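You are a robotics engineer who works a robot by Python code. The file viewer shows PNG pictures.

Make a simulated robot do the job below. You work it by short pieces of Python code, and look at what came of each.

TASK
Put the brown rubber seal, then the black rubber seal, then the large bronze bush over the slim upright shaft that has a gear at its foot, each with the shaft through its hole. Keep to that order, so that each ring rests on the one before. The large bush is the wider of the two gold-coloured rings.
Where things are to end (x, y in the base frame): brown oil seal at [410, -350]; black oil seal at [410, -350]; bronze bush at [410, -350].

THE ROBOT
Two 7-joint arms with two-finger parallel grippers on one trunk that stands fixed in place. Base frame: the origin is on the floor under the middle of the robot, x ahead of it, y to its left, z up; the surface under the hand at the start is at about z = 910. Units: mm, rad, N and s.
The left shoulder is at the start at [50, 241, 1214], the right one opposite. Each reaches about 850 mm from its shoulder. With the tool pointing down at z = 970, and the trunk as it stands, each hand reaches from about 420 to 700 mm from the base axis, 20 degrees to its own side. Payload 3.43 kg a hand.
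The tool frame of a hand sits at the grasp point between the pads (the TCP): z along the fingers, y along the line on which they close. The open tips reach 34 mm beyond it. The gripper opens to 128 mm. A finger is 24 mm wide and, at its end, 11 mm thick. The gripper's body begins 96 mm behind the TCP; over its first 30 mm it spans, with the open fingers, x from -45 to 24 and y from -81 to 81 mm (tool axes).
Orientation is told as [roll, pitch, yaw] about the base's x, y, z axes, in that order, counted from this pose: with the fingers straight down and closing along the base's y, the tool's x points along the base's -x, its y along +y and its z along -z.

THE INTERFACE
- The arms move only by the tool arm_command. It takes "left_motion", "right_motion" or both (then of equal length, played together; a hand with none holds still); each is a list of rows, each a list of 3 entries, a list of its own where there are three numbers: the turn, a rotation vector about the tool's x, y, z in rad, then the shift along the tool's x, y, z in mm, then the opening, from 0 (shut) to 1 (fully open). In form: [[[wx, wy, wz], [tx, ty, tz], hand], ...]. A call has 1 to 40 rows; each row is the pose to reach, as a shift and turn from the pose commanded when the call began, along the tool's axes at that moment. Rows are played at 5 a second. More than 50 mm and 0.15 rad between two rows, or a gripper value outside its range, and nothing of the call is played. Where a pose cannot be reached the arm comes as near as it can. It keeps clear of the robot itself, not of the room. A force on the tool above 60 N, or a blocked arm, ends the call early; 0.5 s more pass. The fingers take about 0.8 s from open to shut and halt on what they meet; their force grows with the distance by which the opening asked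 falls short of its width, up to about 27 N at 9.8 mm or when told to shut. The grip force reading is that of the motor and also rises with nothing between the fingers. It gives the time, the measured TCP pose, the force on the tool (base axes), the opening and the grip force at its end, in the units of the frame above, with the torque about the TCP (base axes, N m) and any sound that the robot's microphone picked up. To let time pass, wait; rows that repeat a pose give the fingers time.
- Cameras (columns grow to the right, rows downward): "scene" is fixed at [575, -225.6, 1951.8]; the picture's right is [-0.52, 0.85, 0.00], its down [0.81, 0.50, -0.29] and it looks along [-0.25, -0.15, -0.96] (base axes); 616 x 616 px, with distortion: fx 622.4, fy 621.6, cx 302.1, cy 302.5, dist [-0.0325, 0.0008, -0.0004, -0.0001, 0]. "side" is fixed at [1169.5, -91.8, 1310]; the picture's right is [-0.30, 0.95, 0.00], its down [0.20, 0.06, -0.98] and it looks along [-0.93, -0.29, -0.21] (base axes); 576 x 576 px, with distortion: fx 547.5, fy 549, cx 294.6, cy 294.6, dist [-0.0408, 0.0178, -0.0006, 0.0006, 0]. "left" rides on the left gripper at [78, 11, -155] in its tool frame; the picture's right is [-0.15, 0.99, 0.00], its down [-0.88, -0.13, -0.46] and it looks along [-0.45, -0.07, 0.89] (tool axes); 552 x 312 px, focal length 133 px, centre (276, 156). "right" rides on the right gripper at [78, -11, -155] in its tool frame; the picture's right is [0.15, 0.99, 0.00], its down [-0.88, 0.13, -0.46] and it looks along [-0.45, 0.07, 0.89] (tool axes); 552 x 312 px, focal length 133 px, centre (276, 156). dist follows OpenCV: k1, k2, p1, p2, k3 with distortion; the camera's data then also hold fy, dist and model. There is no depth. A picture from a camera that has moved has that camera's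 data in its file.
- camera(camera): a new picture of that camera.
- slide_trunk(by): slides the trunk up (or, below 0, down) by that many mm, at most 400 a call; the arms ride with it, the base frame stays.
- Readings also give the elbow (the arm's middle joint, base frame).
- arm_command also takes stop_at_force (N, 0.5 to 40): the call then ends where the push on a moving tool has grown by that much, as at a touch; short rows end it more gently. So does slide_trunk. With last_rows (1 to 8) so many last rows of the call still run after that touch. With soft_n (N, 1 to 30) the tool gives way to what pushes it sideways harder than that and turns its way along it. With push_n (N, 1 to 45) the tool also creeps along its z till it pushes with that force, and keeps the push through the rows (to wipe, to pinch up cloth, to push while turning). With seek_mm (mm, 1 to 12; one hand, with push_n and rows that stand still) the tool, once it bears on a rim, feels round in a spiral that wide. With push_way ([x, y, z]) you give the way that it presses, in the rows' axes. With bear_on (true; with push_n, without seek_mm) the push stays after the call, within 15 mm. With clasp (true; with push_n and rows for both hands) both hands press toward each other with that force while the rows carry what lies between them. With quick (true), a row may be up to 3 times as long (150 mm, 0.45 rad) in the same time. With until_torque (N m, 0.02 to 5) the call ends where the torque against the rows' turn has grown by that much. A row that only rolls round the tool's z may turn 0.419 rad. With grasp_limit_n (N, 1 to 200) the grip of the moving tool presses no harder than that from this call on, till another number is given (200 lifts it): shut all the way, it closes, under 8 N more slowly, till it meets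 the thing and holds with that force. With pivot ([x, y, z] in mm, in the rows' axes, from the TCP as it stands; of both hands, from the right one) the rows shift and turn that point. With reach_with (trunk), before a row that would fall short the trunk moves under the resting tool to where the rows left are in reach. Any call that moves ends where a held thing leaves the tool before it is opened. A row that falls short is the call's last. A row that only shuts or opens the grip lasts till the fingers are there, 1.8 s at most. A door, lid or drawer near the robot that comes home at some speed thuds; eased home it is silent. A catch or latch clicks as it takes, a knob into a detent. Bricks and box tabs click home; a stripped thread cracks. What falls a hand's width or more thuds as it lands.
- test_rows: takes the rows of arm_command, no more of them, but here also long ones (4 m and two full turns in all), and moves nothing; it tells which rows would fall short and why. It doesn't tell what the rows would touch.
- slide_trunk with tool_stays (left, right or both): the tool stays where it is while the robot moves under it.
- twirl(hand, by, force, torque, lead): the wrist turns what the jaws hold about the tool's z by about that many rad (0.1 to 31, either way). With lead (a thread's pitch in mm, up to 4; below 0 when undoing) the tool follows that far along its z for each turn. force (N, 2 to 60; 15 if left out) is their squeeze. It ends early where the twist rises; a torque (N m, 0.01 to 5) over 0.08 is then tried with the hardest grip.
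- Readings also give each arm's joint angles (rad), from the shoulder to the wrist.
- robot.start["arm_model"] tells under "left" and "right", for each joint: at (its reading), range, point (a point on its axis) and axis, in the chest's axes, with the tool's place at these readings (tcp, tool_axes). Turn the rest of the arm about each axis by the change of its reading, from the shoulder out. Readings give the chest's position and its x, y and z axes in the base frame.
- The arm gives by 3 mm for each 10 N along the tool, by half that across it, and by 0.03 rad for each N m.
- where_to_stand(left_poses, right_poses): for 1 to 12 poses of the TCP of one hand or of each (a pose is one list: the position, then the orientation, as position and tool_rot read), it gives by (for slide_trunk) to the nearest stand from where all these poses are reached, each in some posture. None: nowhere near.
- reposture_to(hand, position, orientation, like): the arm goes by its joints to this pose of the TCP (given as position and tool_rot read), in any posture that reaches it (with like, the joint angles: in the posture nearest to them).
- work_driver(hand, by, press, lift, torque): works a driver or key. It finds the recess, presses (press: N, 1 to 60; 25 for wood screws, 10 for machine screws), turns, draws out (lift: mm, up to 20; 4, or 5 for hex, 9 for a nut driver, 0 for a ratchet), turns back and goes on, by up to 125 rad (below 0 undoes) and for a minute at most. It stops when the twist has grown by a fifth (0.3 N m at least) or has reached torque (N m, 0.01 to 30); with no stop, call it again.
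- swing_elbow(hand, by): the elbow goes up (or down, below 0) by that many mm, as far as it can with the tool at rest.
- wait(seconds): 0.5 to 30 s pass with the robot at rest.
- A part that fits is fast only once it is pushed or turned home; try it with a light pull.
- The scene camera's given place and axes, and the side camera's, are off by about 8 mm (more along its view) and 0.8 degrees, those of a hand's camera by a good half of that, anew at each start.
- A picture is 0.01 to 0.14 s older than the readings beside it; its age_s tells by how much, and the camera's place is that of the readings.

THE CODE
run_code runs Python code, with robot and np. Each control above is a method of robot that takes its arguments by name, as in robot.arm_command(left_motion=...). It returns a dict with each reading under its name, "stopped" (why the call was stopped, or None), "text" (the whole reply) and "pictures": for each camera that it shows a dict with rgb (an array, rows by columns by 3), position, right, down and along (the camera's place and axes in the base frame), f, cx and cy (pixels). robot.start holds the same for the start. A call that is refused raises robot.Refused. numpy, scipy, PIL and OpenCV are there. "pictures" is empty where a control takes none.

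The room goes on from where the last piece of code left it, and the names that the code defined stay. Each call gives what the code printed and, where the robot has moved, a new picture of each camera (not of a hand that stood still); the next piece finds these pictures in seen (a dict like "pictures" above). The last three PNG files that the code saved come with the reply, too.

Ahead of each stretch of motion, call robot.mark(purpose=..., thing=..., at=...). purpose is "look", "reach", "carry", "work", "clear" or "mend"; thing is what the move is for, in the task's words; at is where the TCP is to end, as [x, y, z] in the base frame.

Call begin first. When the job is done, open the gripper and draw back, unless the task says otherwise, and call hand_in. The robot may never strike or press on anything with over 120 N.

Request:
begin()

```text
The code runs in /workdir/runs/start0.
t: 0.0
left_position: [371.9, -31.5, 1233.6]
left_tool_rot: [-0.002, -0.001, 0.003]
left_wrist_force: [0.5, -0.6, 0.2]
left_moment: [-0.06, -0.04, 0.02]
left_finger_gap: 128.6
left_grasp_force: 0.2
left_joint angles: [2.131, 0.091, -1.422, 1.396, -1.037, 1.836, -1.719]
left_elbow: [310.3, 248.8, 1384.0]
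right_position: [370.1, -422.1, 1220.5]
right_tool_rot: [-0.001, -0.002, 0.002]
right_wrist_force: [0.0, -0.4, -0.2]
right_moment: [-0.01, -0.03, -0.01]
right_finger_gap: 128.3
right_grasp_force: 0.0
right_joint angles: [-0.016, 2.33, 0.173, 1.663, 2.34, -1.616, 0.185]
right_elbow: [72.8, -465.8, 1430.8]
trunk travel left (down, up): [-385.0, 16.0]
chest position: [-0.3, -0.2, 1213.7]
chest axes: [[1.0, 0.0002, 0.0], [-0.0002, 1.0, 0.0], [0.0, 0.0, 1.0]]
at 0 s; pictures: scene, right, left, side
```

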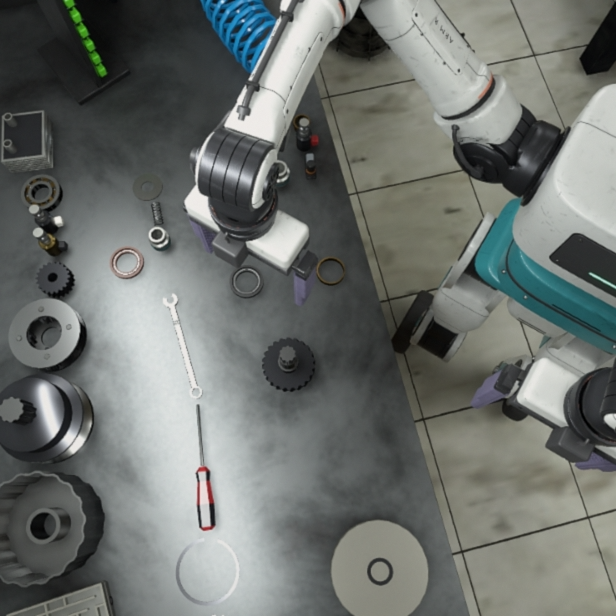

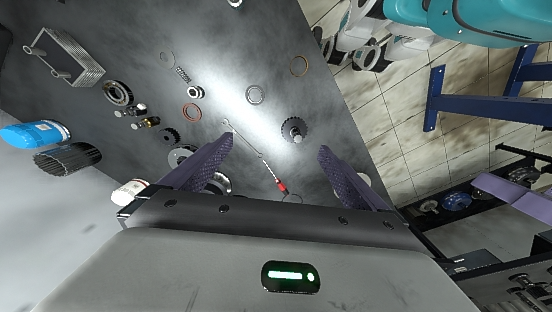

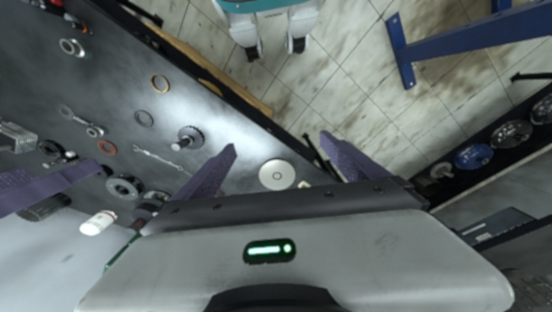

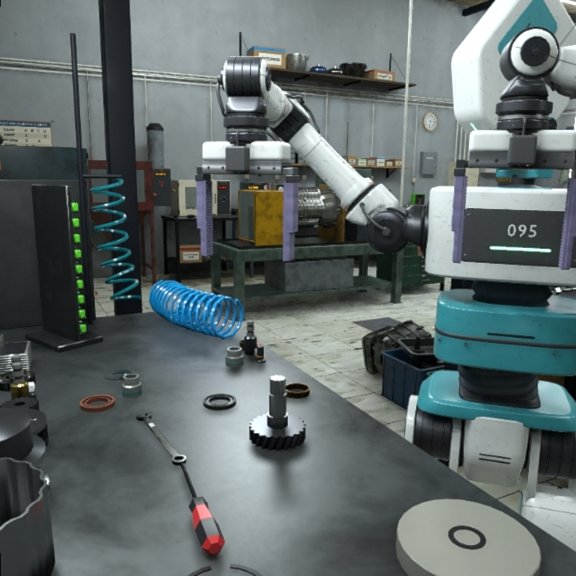

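```python
import cv2, json
from PIL import Image
S=robot.start
print(S.keys())
for k,p in S['pictures'].items():
    print(k,{a:(b if a!='rgb' else b.shape) for a,b in p.items()})
def crop(p,x0,y0,x1,y1,s,name):
    im=Image.fromarray(np.asarray(p['rgb']).astype(np.uint8)).crop((x0,y0,x1,y1))
    im=im.resize((im.width*s,im.height*s),Image.BICUBIC); im.save(name)
P=S['pictures']
crop(P['scene'],90,90,370,410,4,'a.png')
crop(P['side'],60,310,340,470,5,'b.png')
crop(P['right'],140,0,340,160,6,'c.png')
print(S['arm_model'])
```

```text
dict_keys(['stopped', 'text', 't', 'left_position', 'left_tool_rot', 'left_wrist_force', 'left_moment', 'left_finger_gap', 'left_grasp_force', 'left_joint angles', 'left_elbow', 'right_position', 'right_tool_rot', 'right_wrist_force', 'right_moment', 'right_finger_gap', 'right_grasp_force', 'right_joint angles', 'right_elbow', 'trunk travel left (down, up)', 'chest position', 'chest axes', 'pictures', 'arm_model'])
scene {'position': array([ 575. , -225.6, 1951.8]), 'right': array([-0.5243,  0.8515,  0.    ]), 'down': array([ 0.815 ,  0.5019, -0.2896]), 'along': array([-0.2466, -0.1518, -0.9572]), 'f': 622.4, 'cx': 302.1, 'cy': 302.5, 'fy': 621.6, 'dist': array([-0.0325,  0.0008, -0.0004, -0.0001,  0.    ]), 'model': 'radial', 'age_s': 0.105, 'rgb': (616, 616, 3)}
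right {'position': array([ 292.1, -432.9, 1375.3]), 'right': array([-0.1464,  0.9892,  0.0011]), 'down': array([0.8806, 0.1299, 0.4557]), 'along': array([ 0.4507,  0.0677, -0.8901]), 'f': 133.2, 'cx': 276.0, 'cy': 156.0, 'age_s': 0.027, 'rgb': (312, 552, 3)}
left {'position': array([ 294.5,  -20.8, 1388.8]), 'right': array([ 1.442e-01,  9.896e-01, -1.000e-04]), 'down': array([ 0.8812, -0.1284,  0.4552]), 'along': array([ 0.4504, -0.0658, -0.8904]), 'f': 133.2, 'cx': 276.0, 'cy': 156.0, 'age_s': 0.022, 'rgb': (312, 552, 3)}
side {'position': array([1169.5,  -91.8, 1310. ]), 'right': array([-0.3006,  0.9538,  0.    ]), 'down': array([ 0.1975,  0.0622, -0.9783]), 'along': array([-0.9331, -0.294 , -0.2071]), 'f': 547.5, 'cx': 294.6, 'cy': 294.6, 'fy': 549.0, 'dist': array([-0.0408,  0.0178, -0.0006,  0.0006,  0.    ]), 'model': 'radial', 'age_s': 0.077, 'rgb': (576, 576, 3)}
{'left': {'at': [2.1307, 0.09146, -1.42244, 1.39591, -1.03742, 1.83521, -1.7195], 'range': [[-1.15192, 2.96706], [-0.40143, 2.56563], [-2.56563, 2.56563], [0.03491, 2.51327], [-2.86234, 2.86234], [-2.00713, 2.00713], [-3.00197, 3.00197]], 'point': [[50.0, 176.7, 0.0], [50.0, 241.1, 0.0], [128.5, 249.6, 49.2], [311.5, 249.8, 167.4], [342.1, 163.4, 202.4], [371.6, -31.2, 256.0], [371.6, -31.3, 201.0]], 'axis': [[0.0, -1.0, 0.0], [-0.5311, 0.0, 0.8473], [-0.8438, -0.0913, -0.5289], [0.5367, -0.1471, -0.8308], [-0.1449, 0.954, -0.2625], [0.9887, 0.1502, 0.0002], [-0.0003, 0.0012, 1.0]], 'slides': [False, False, False, False, False, False, False], 'tcp': [371.7, -31.5, 20.0], 'tool_axes': [[-1.0, -0.0021, -0.0003], [-0.0021, 1.0, -0.0012], [0.0003, -0.0012, -1.0]]}, 'right': {'at': [-0.01553, 2.33019, 0.17191, 1.66312, 2.34101, -1.61548, 0.18466], 'range': [[-1.15192, 2.96706], [-0.40143, 2.56563], [-2.56563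, 2.56563], [0.03491, 2.51327], [-2.86234, 2.86234], [-2.00713, 2.00713], [-3.00197, 3.00197]], 'point': [[50.0, -176.8, 0.0], [50.0, -241.2, 0.0], [51.0, -308.6, 64.0], [73.0, -463.6, 215.6], [169.3, -460.2, 233.8], [369.6, -422.6, 243.0], [369.6, -422.6, 188.0]], 'axis': [[0.0, -1.0, 0.0], [-0.9999, 0.0, 0.0155], [0.0106, -0.7252, 0.6884], [-0.16, 0.6784, 0.7171], [0.9819, 0.1842, 0.0449], [0.1843, -0.9829, -0.0001], [0.0002, 0.0001, -1.0]], 'slides': [False, False, False, False, False, False, False], 'tcp': [369.7, -422.6, 7.0], 'tool_axes': [[-1.0, -0.0007, -0.0002], [-0.0007, 1.0, 0.0001], [0.0002, 0.0001, -1.0]]}}
at 0 s; pictures: a.png, b.png, c.png
```

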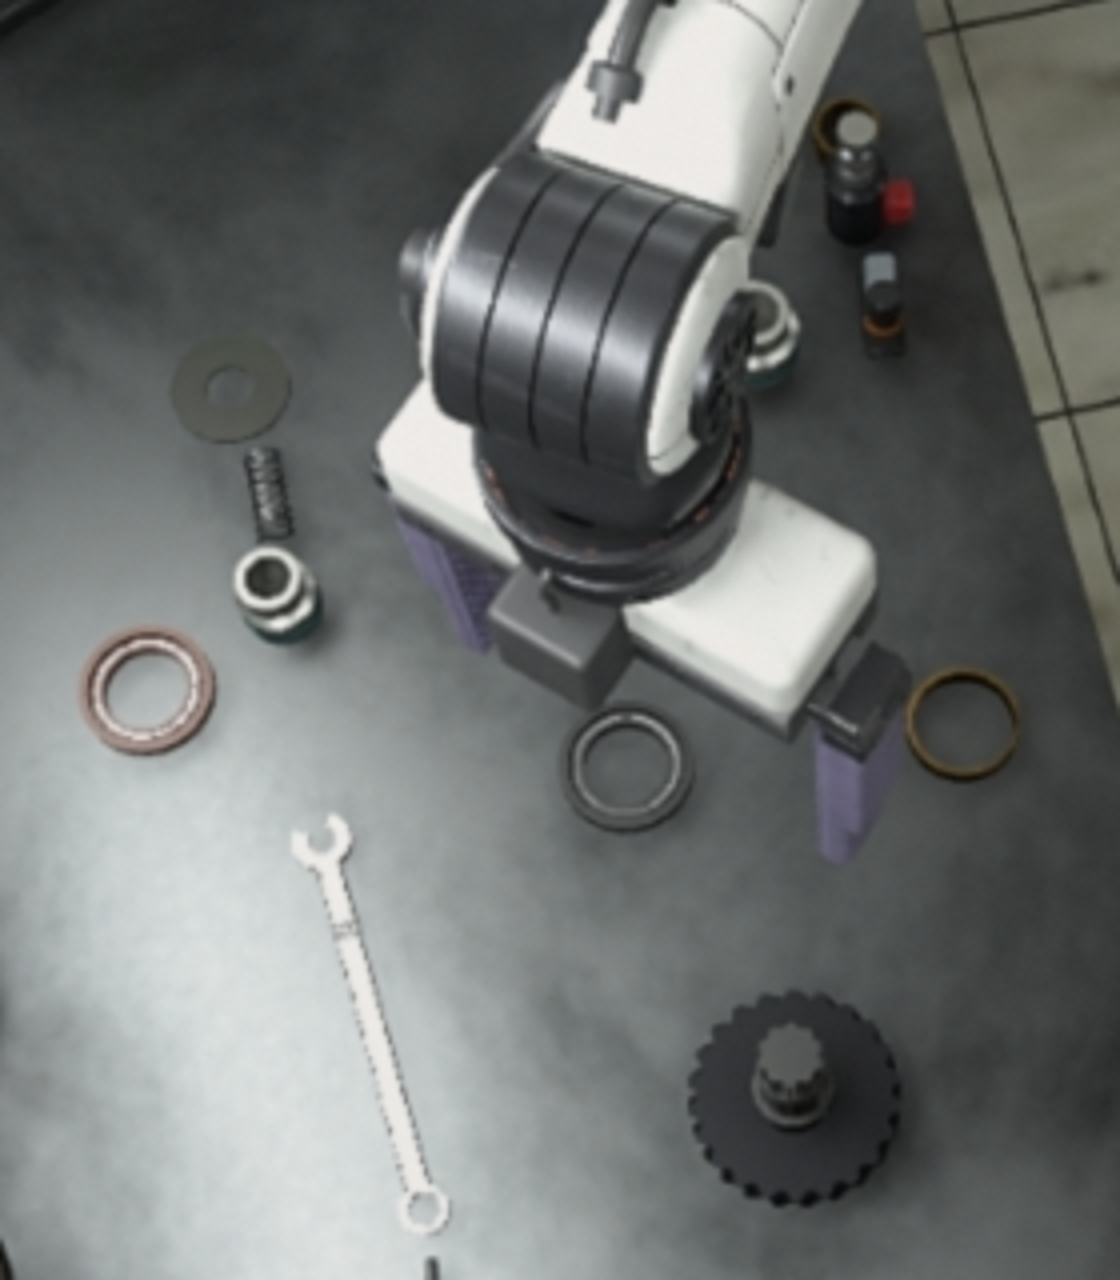

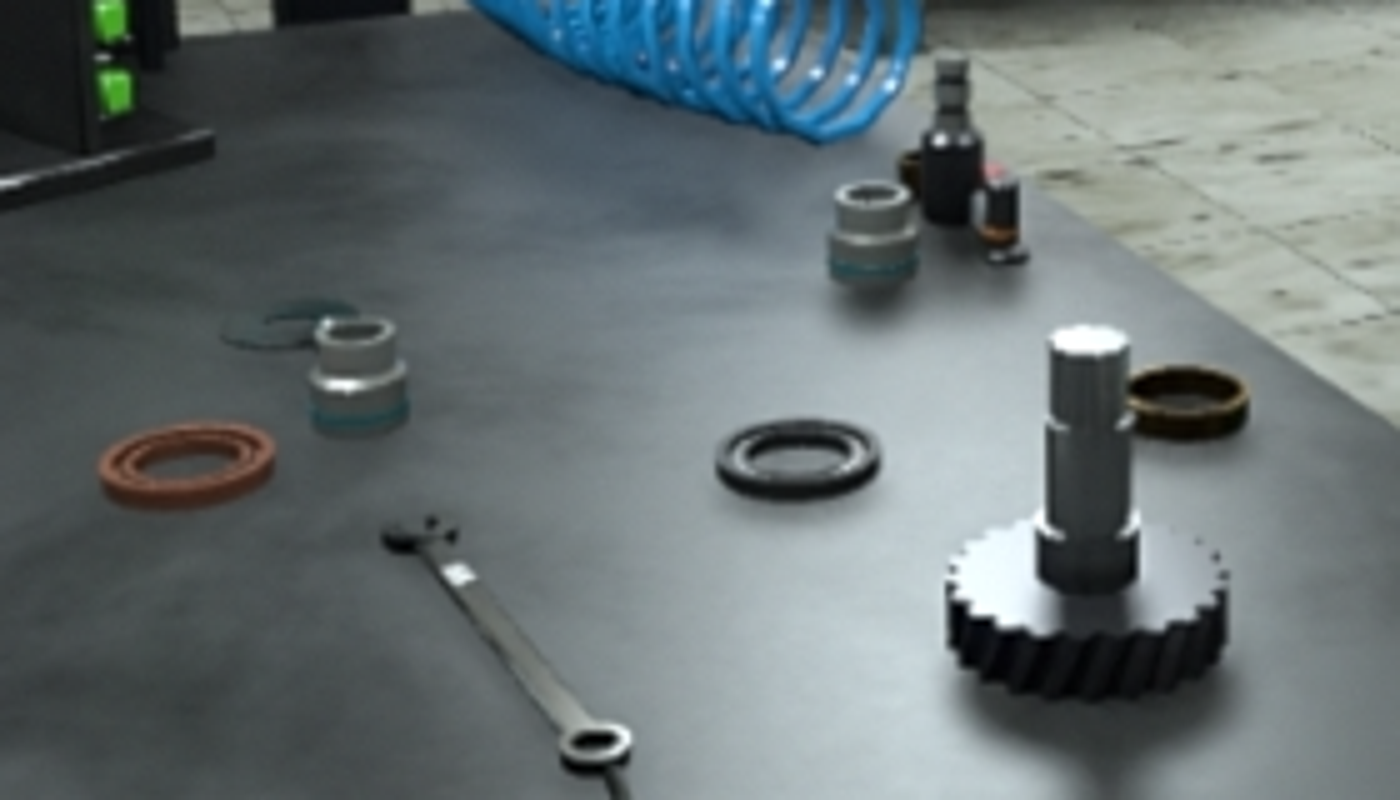

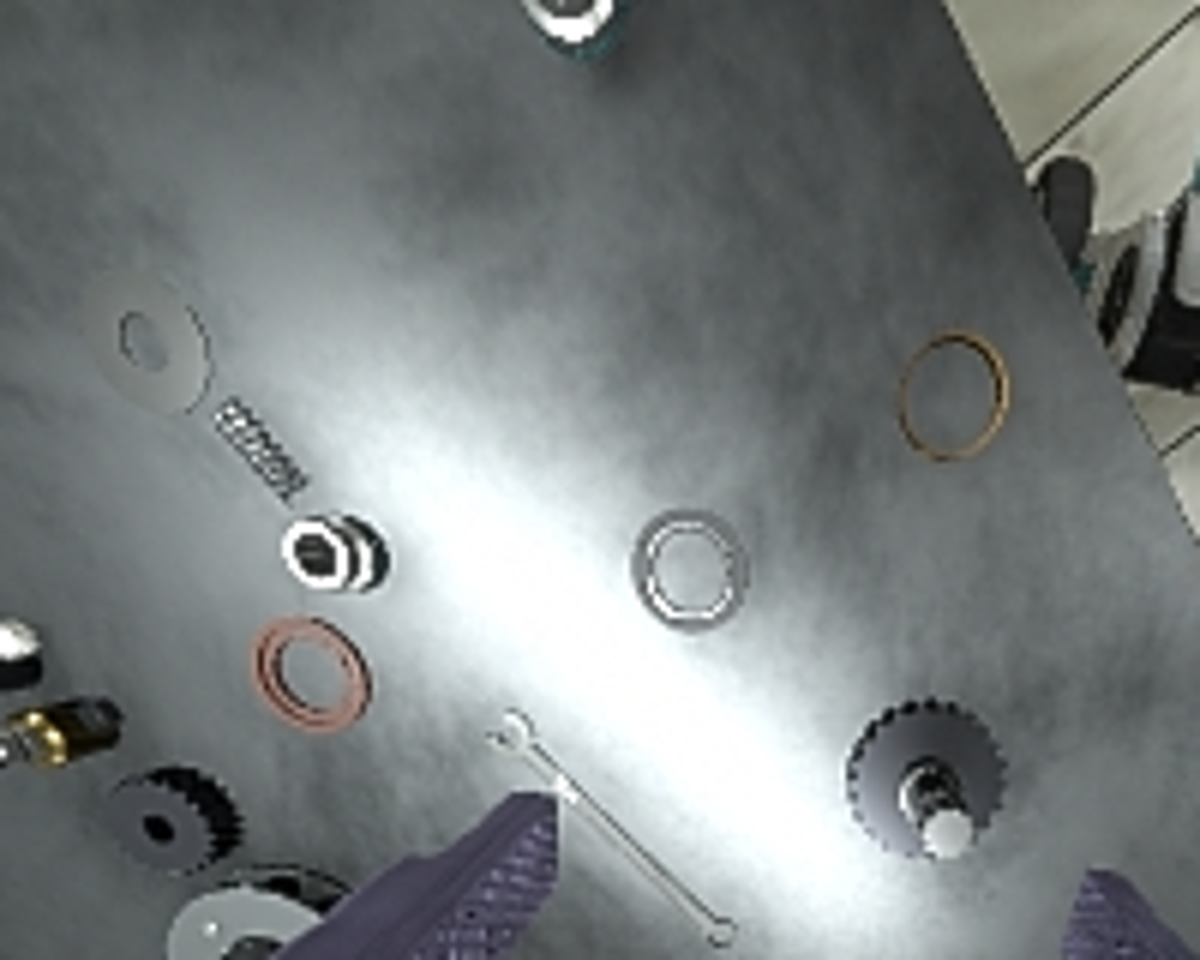

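```python
from scipy.spatial.transform import Rotation as Rot
from scipy.optimize import least_squares
def axes(p):
    R=np.array([p['right'],p['down'],p['along']],float)
    u,s,vt=np.linalg.svd(R); return u@vt
def proj(p,X):
    X=np.atleast_2d(np.asarray(X,float))
    c=(X-p['position'])@axes(p).T
    x=c[:,0]/c[:,2]; y=c[:,1]/c[:,2]
    if 'dist' in p:
        k1,k2,p1,p2,k3=p['dist']; r2=x*x+y*y
        d=1+k1*r2+k2*r2*r2+k3*r2**3
        x,y=x*d+2*p1*x*y+p2*(r2+2*x*x), y*d+p1*(r2+2*y*y)+2*p2*x*y
    return np.stack([p['f']*x+p['cx'],p.get('fy',p['f'])*y+p['cy']],1)
def ray(p,u,v):
    K=np.array([[p['f'],0,p['cx']],[0,p.get('fy',p['f']),p['cy']],[0,0,1.]])
    xy=cv2.undistortPoints(np.array([[[u,v]]],float),K,np.array(p.get('dist',np.zeros(5)),float))[0,0]
    d=np.array([xy[0],xy[1],1])@axes(p); return d/np.linalg.norm(d)
def onz(p,u,v,z):
    d=ray(p,u,v); return p['position']+d*(z-p['position'][2])/d[2]
def tri(obs):
    A=np.zeros((3,3));b=np.zeros(3)
    for p,u,v in obs:
        d=ray(p,u,v);M=np.eye(3)-np.outer(d,d);A+=M;b+=M@p['position']
    X=np.linalg.solve(A,b);return X,[np.round(proj(p,X)[0]-[u,v],1) for p,u,v in obs]
np.set_printoptions(precision=2,suppress=True)
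sc=lambda x,y:(90+x/4-.5,90+y/4-.5); sd=lambda x,y:(60+x/5-.5,310+y/5-.5); rh=lambda x,y:(140+x/6-.5,y/6-.5)
O={'brown':(sc(148,689),sd(188,457),rh(311,675)),'black':(sc(627,767),sd(798,451),rh(690,571)),'bush':(sc(963,723),sd(1185,391),rh(955,396)),'top':(sc(791,1053),sd(1089,340),rh(947,833)),'gear':(sc(795,1095),sd(1087,573),rh(927,780))}
for k,(a,b,c) in O.items():
    print(k,tri([(P['scene'],*a),(P['side'],*b),(P['right'],*c)]))
    z={'top':1005,'gear':932}.get(k,918)
    print('  ',onz(P['scene'],*a,z),onz(P['side'],*b,z),onz(P['right'],*c,z))
crop(P['left'],80,60,220,170,8,'a.png')
crop(P['scene'],250,330,330,400,12,'b.png')
crop(P['side'],240,365,320,460,11,'c.png')
```

```text
brown (array([ 406.1 , -697.53,  921.02]), [array([-1.2, -2.1]), array([2.5, 1.5]), array([-0.2,  1.1])])
   [ 407.7  -694.66  918.  ] [ 395.93 -710.89  918.  ] [ 403.15 -698.14  918.  ]
black (array([ 324.21, -497.02,  917.8 ]), [array([-0.9, -2.2]), array([2.4, 0.9]), array([-0.4,  1.2])])
   [ 326.82 -493.43  918.  ] [ 322.15 -502.75  918.  ] [ 320.71 -495.99  918.  ]
bush (array([ 230.38, -379.61,  921.12]), [array([ 0. , -1.6]), array([2.2, 0.1]), array([-1.2,  1.3])])
   [ 231.98 -378.5   918.  ] [ 223.63 -386.06  918.  ] [ 226.32 -376.56  918.  ]
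top (array([ 413.04, -354.13, 1009.54]), [array([-1. , -0.9]), array([2.5, 0.3]), array([-0.7,  0.4])])
   [ 412.62 -352.62 1005.  ] [ 401.66 -362.27 1005.  ] [ 413.05 -351.51 1005.  ]
gear (array([ 411.65, -354.88,  930.16]), [array([-0.8, -2.2]), array([3.1, 0.9]), array([-0.7,  0.9])])
   [ 414.36 -351.54  932.  ] [ 413.8  -359.26  932.  ] [ 407.69 -353.55  932.  ]
at 0 s; pictures: a.png, b.png, c.png
```

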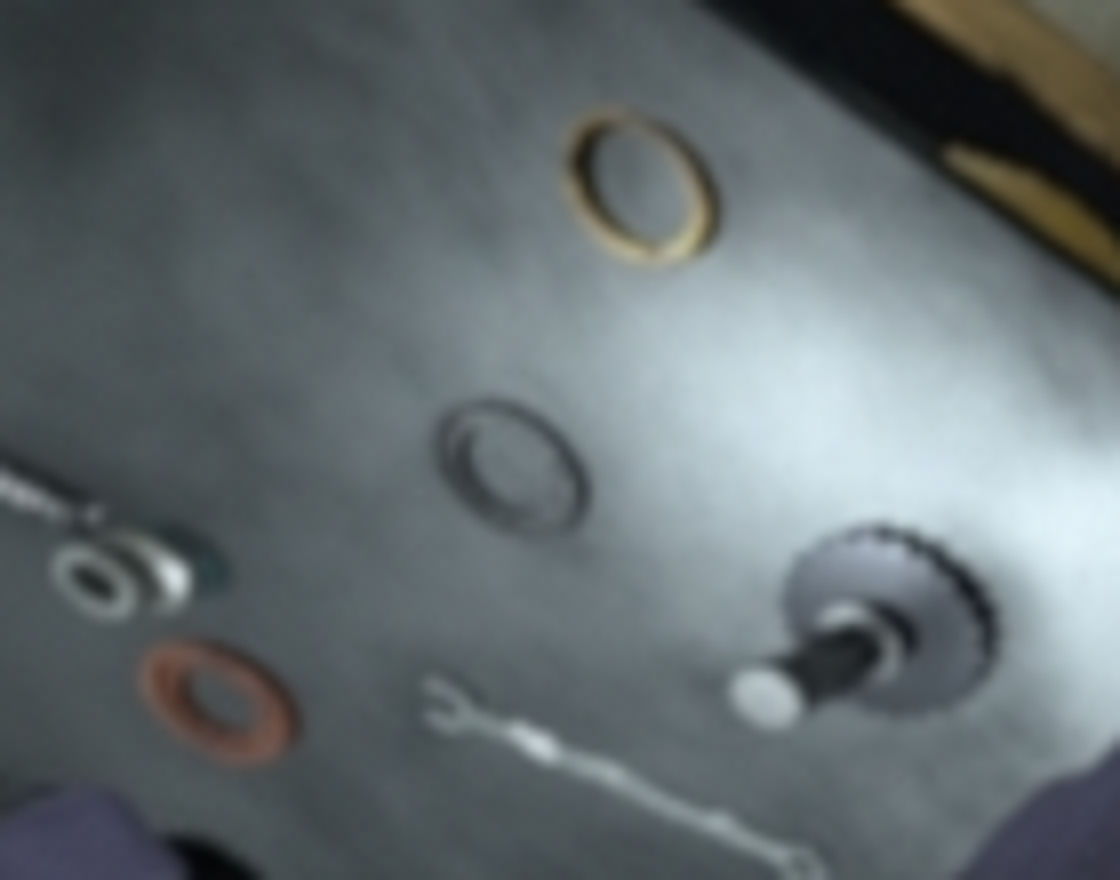

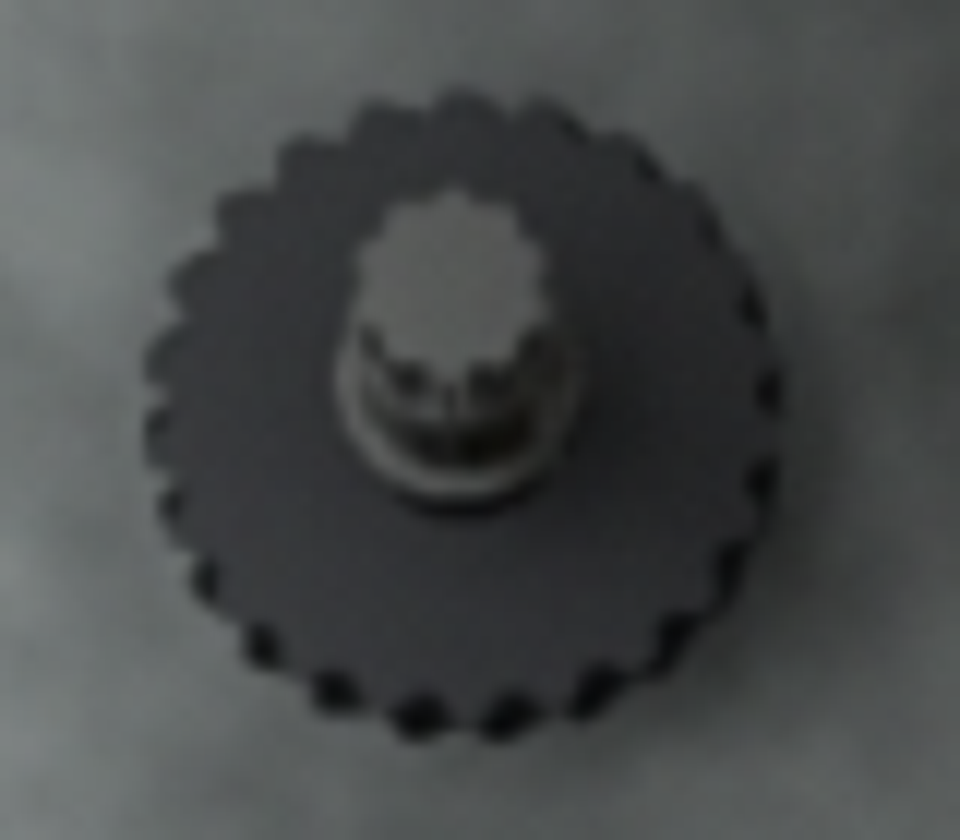

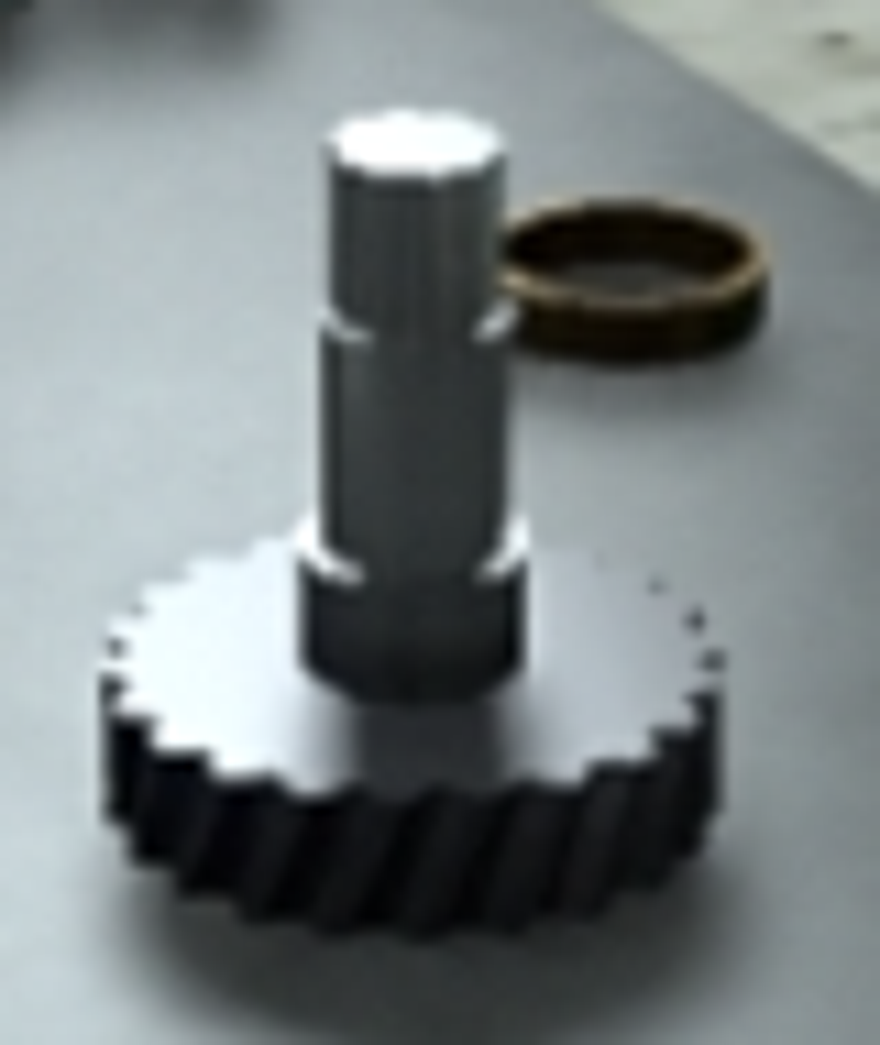

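```python
R0=np.diag([-1.,1,-1])
def Rtool(rpy): return Rot.from_euler('xyz',rpy).as_matrix()@R0
last=S
def pose(r=None):
    r=r or last
    return np.array(r['right_position'],float),Rtool(r['right_tool_rot'])
from scipy.interpolate import CubicSpline
def bez(pts,n=400):
    pts=[np.array(p,float) for p in pts]; t=np.linspace(0,1,n)[:,None]
    a=[np.tile(p,(n,1)) for p in pts]
    while len(a)>1: a=[a[i]*(1-t)+a[i+1]*t for i in range(len(a)-1)]
    return a[0]
def mkrows(ctrl,g0,g1,rpy=(0,0,0),vmax=40,nmin=3,start=None,turn=True):
    p0,Ra=start or pose()
    c=bez([p0]+list(ctrl)); s=np.r_[0,np.cumsum(np.linalg.norm(np.diff(c,axis=0),axis=1))]
    rv=Rot.from_matrix(Ra.T@Rtool(rpy)).as_rotvec() if turn else np.zeros(3)
    n=max(nmin,int(np.ceil(s[-1]*1.5/vmax)),int(np.ceil(np.linalg.norm(rv)*1.5/0.12)))
    rows=[];pts=[]
    for i in range(1,n+1):
        t=i/n; e=3*t*t-2*t**3
        q=np.array([np.interp(e*s[-1],s,c[:,k]) for k in range(3)]); pts.append(q)
        rows.append([(rv*e).tolist(),(Ra.T@(q-p0)).tolist(),float(g0+(g1-g0)*min(1,t*1.5))])
    return rows,np.array(pts)
def show(r):
    print({k:r[k] for k in r if k.startswith('right') or k in('t','stopped','chest position','sound')})
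for n,(u,v,z) in {'coupling':(159,239,925),'wrench':(170,301,913),'gear2':(55,280,925),'brass':(50,243,925),'valve':(310,165,920)}.items(): print(n,onz(P['scene'],u,v,z))
print(robot.where_to_stand(right_poses=[[406,-697,945,0,0,0],[324,-496,945,0,0,0],[230,-379,945,0,0,0],[230,-379,1060,0,0,0],[412,-353,1070,0,0,0],[412,-353,965,0,0,0]])['text'])
rows,pts=mkrows([[400,-690,1150],[406,-697,1010]],1,0.7)
print(pts); print(robot.test_rows(right_motion=rows)['text'])
p0,Ra=pose()
way=[[406,-697,1010],[406,-697,945],[406,-690,1060],[412,-353,1070],[412,-353,965],[412,-353,1070],[324,-496,1020],[324,-496,945],[324,-496,1060],[412,-353,1070],[412,-353,965],[412,-353,1070],[230,-379,1020],[230,-379,945],[230,-379,1060],[412,-353,1070]]
print(robot.test_rows(right_motion=[[[0,0,0],(Ra.T@(np.array(w)-p0)).tolist(),.7] for w in way])['text'])
```

```text
coupling [ 343.4  -667.66  925.  ]
wrench [ 426.09 -588.35  913.  ]
gear2 [ 502.36 -778.59  925.  ]
brass [ 451.87 -829.85  925.  ]
valve [  73.79 -516.94  920.  ]
by: 0.0
[[ 370.68 -427.3  1219.12]
 [ 372.31 -441.82 1215.12]
 [ 374.81 -464.01 1208.56]
 [ 378.02 -492.13 1199.35]
 [ 381.75 -524.38 1187.32]
 [ 385.83 -558.86 1172.18]
 [ 390.05 -593.49 1153.69]
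 [ 394.19 -626.01 1131.68]
 [ 397.98 -653.94 1106.43]
 [ 401.15 -675.03 1079.22]
 [ 403.49 -688.21 1052.69]
 [ 404.98 -694.53 1030.37]
 [ 405.76 -696.63 1015.39]
 [ 406.   -697.   1010.  ]]
every row is in reach
every row is in reach
at 0 s; pictures: scene, side
```

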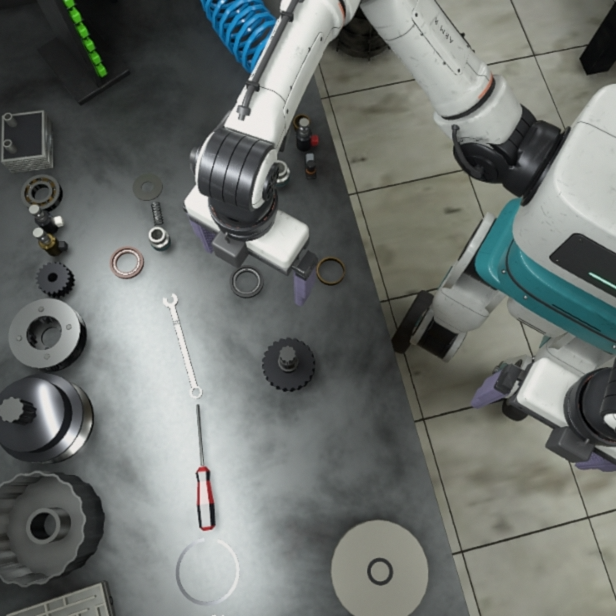

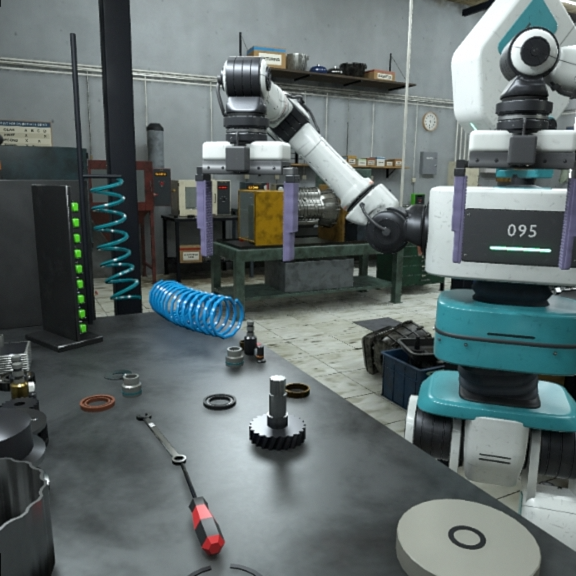

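```python
robot.mark(purpose='reach',thing='brown rubber seal',at=[405,-697,946])
rows,pts=mkrows([[402,-695,1150],[405,-697,985]],1,0.68)
last=robot.arm_command(right_motion=rows); show(last)
H=[S,last]
print(last['pictures'].keys())
def snap():
    d={}
    for c in('right','scene','side'): d[c]=robot.camera(camera=c)['pictures'][c]
    return d
P1=snap()
crop(P1['right'],196,70,356,200,8,'a.png')
crop(P1['side'],40,320,160,430,9,'b.png')
print({a:b for a,b in P1['right'].items() if a!='rgb'})
```

```text
{'stopped': None, 't': 3.4, 'right_position': [404.0, -696.4, 983.8], 'right_tool_rot': [0.005, 0.001, -0.004], 'right_wrist_force': [-0.3, 0.0, -0.1], 'right_moment': [0.01, -0.04, 0.03], 'right_finger_gap': 86.8, 'right_grasp_force': 0.1, 'right_joint angles': [-0.913, 2.014, 0.284, 0.794, 2.255, -1.323, -0.595], 'right_elbow': [170.7, -519.3, 1279.8], "right joints allow a turn about the tool's z of": [3.665, -2.443], 'chest position': [-0.3, -0.2, 1213.5]}
dict_keys([])
{'position': array([ 328.2, -706.4, 1139.7]), 'right': array([-0.14,  0.99,  0.  ]), 'down': array([0.88, 0.13, 0.45]), 'along': array([ 0.45,  0.07, -0.89]), 'f': 133.2, 'cx': 276.0, 'cy': 156.0, 'age_s': 0.032}
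at 3 s; pictures: scene, right, side, a.png, b.png
```

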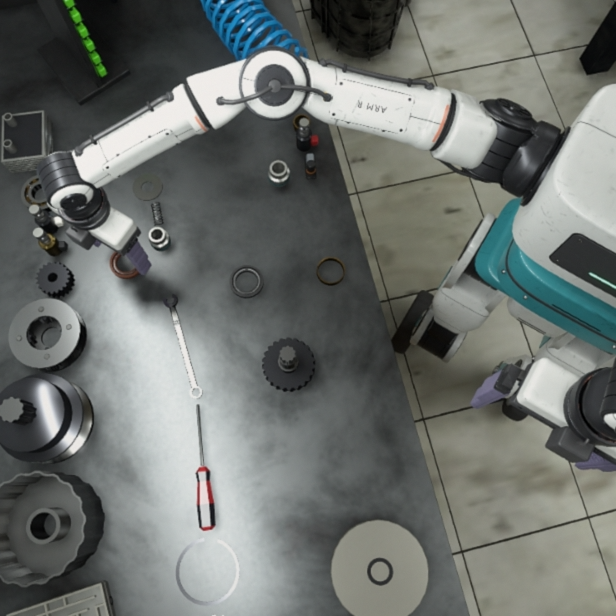

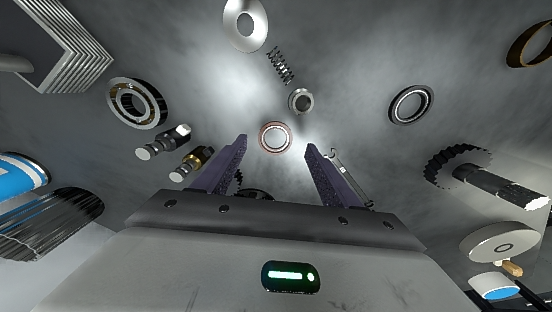

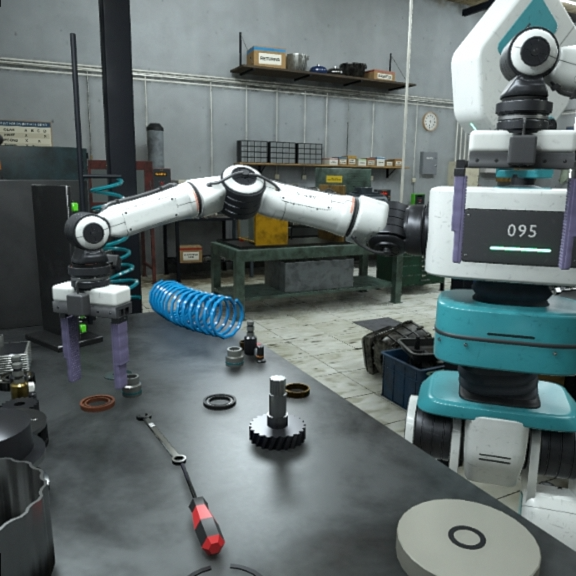

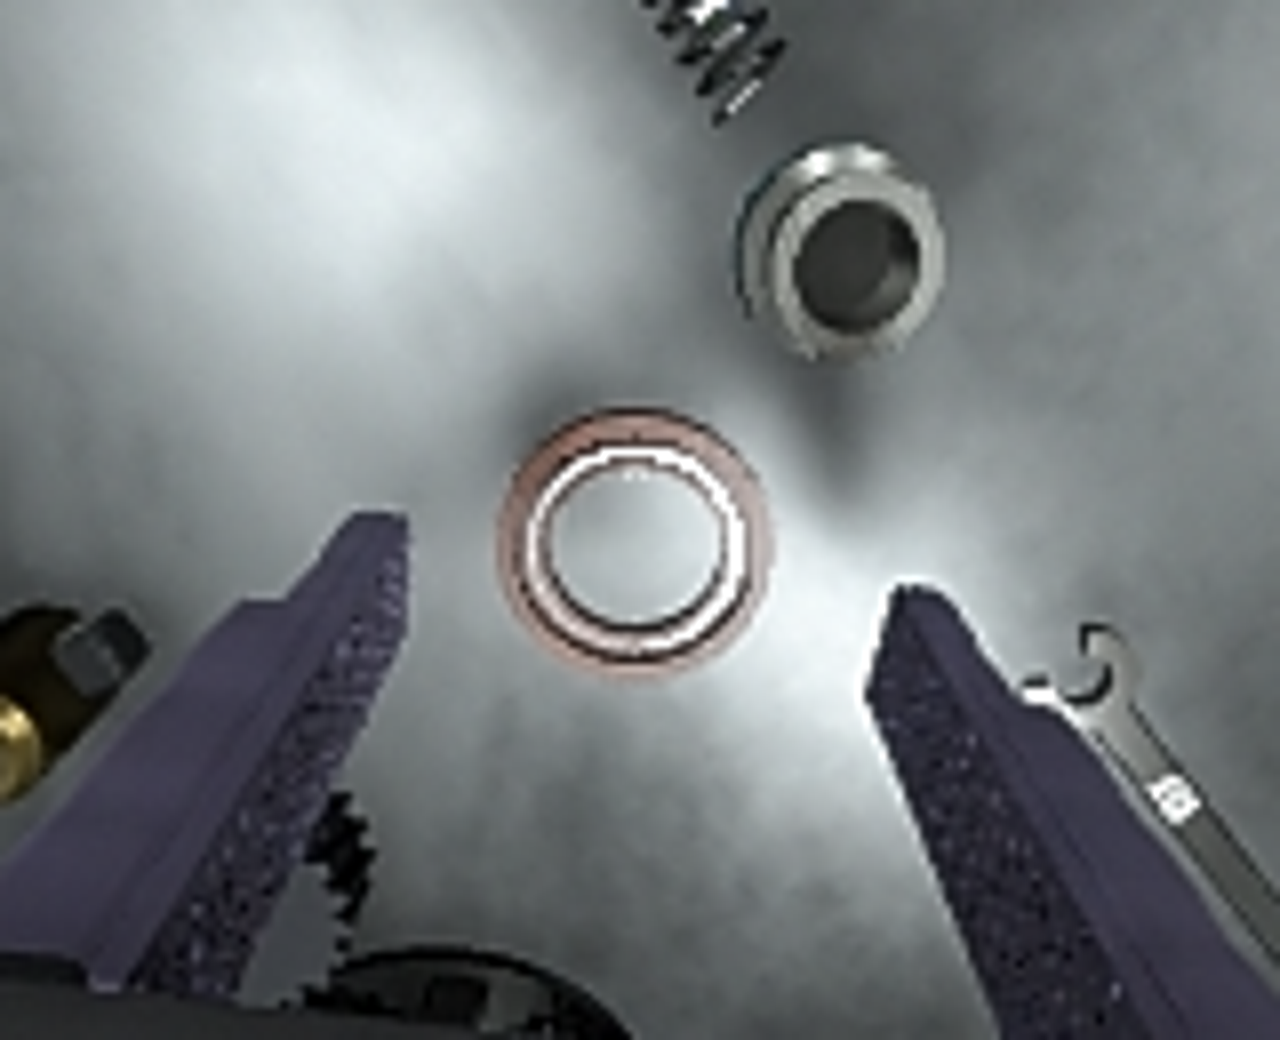

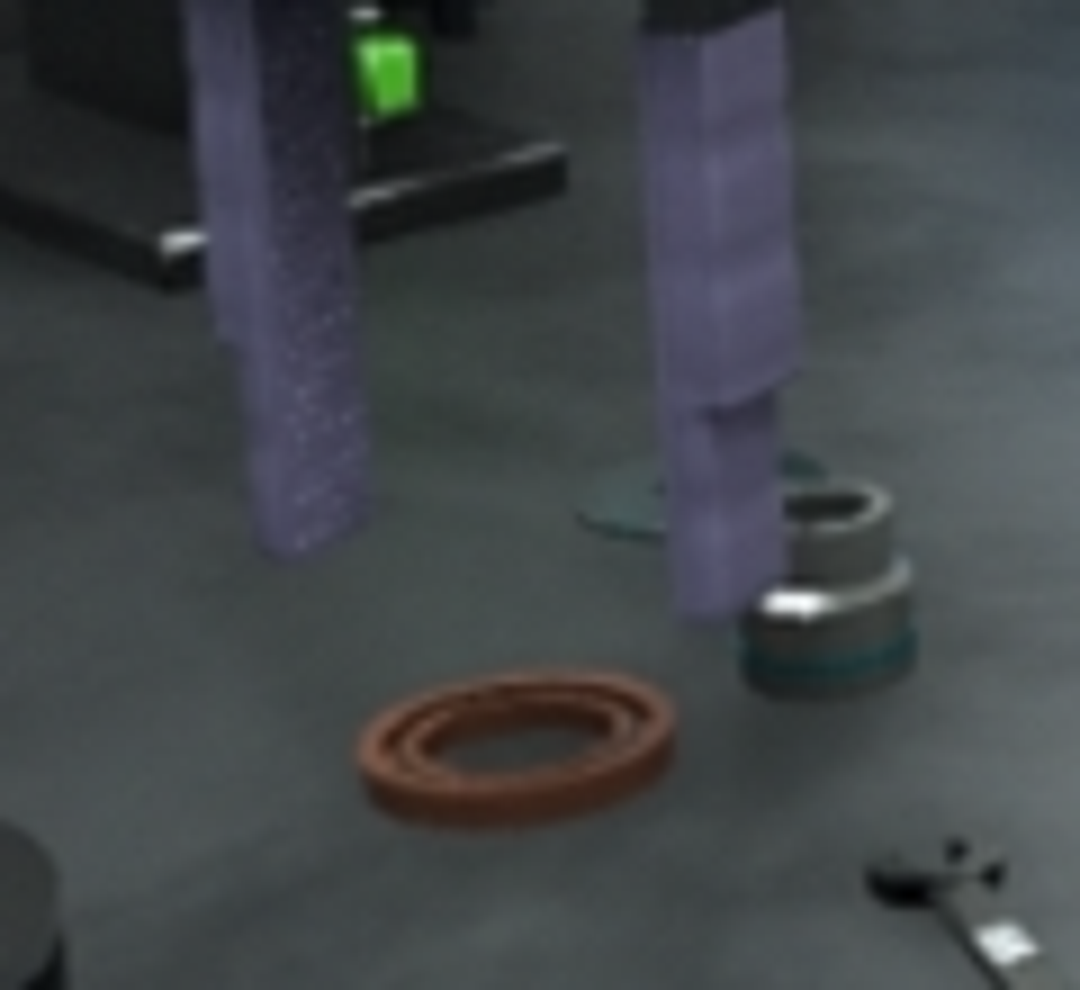

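```python
p,R=pose()
for sy in(-1,1):
    for sx in (1,-1):
        X=p+R@np.array([12*sx,43.4*sy,34]); print(sx,sy,(proj(P1['right'],X)[0]+.5-[196,70])*8,(proj(P1['side'],X)[0]+.5-[40,320])*9)
print(onz(P1['right'],196+636/8-.5,70+547/8-.5,918))
crop(P1['right'],372,10,552,230,6,'a.png')
crop(P['side'],180,160,320,280,9,'b.png')
crop(P1['scene'],100,150,360,310,6,'c.png')
```

```text
1 -1 [414.47 505.1 ] [400.12 560.93]
-1 -1 [408.33 623.96] [320.62 602.64]
1 1 [875.35 570.89] [765.35 609.38]
-1 1 [845.92 683.33] [691.88 653.49]
[ 404.96 -696.8   918.  ]
at 3 s; pictures: a.png, b.png, c.png
```

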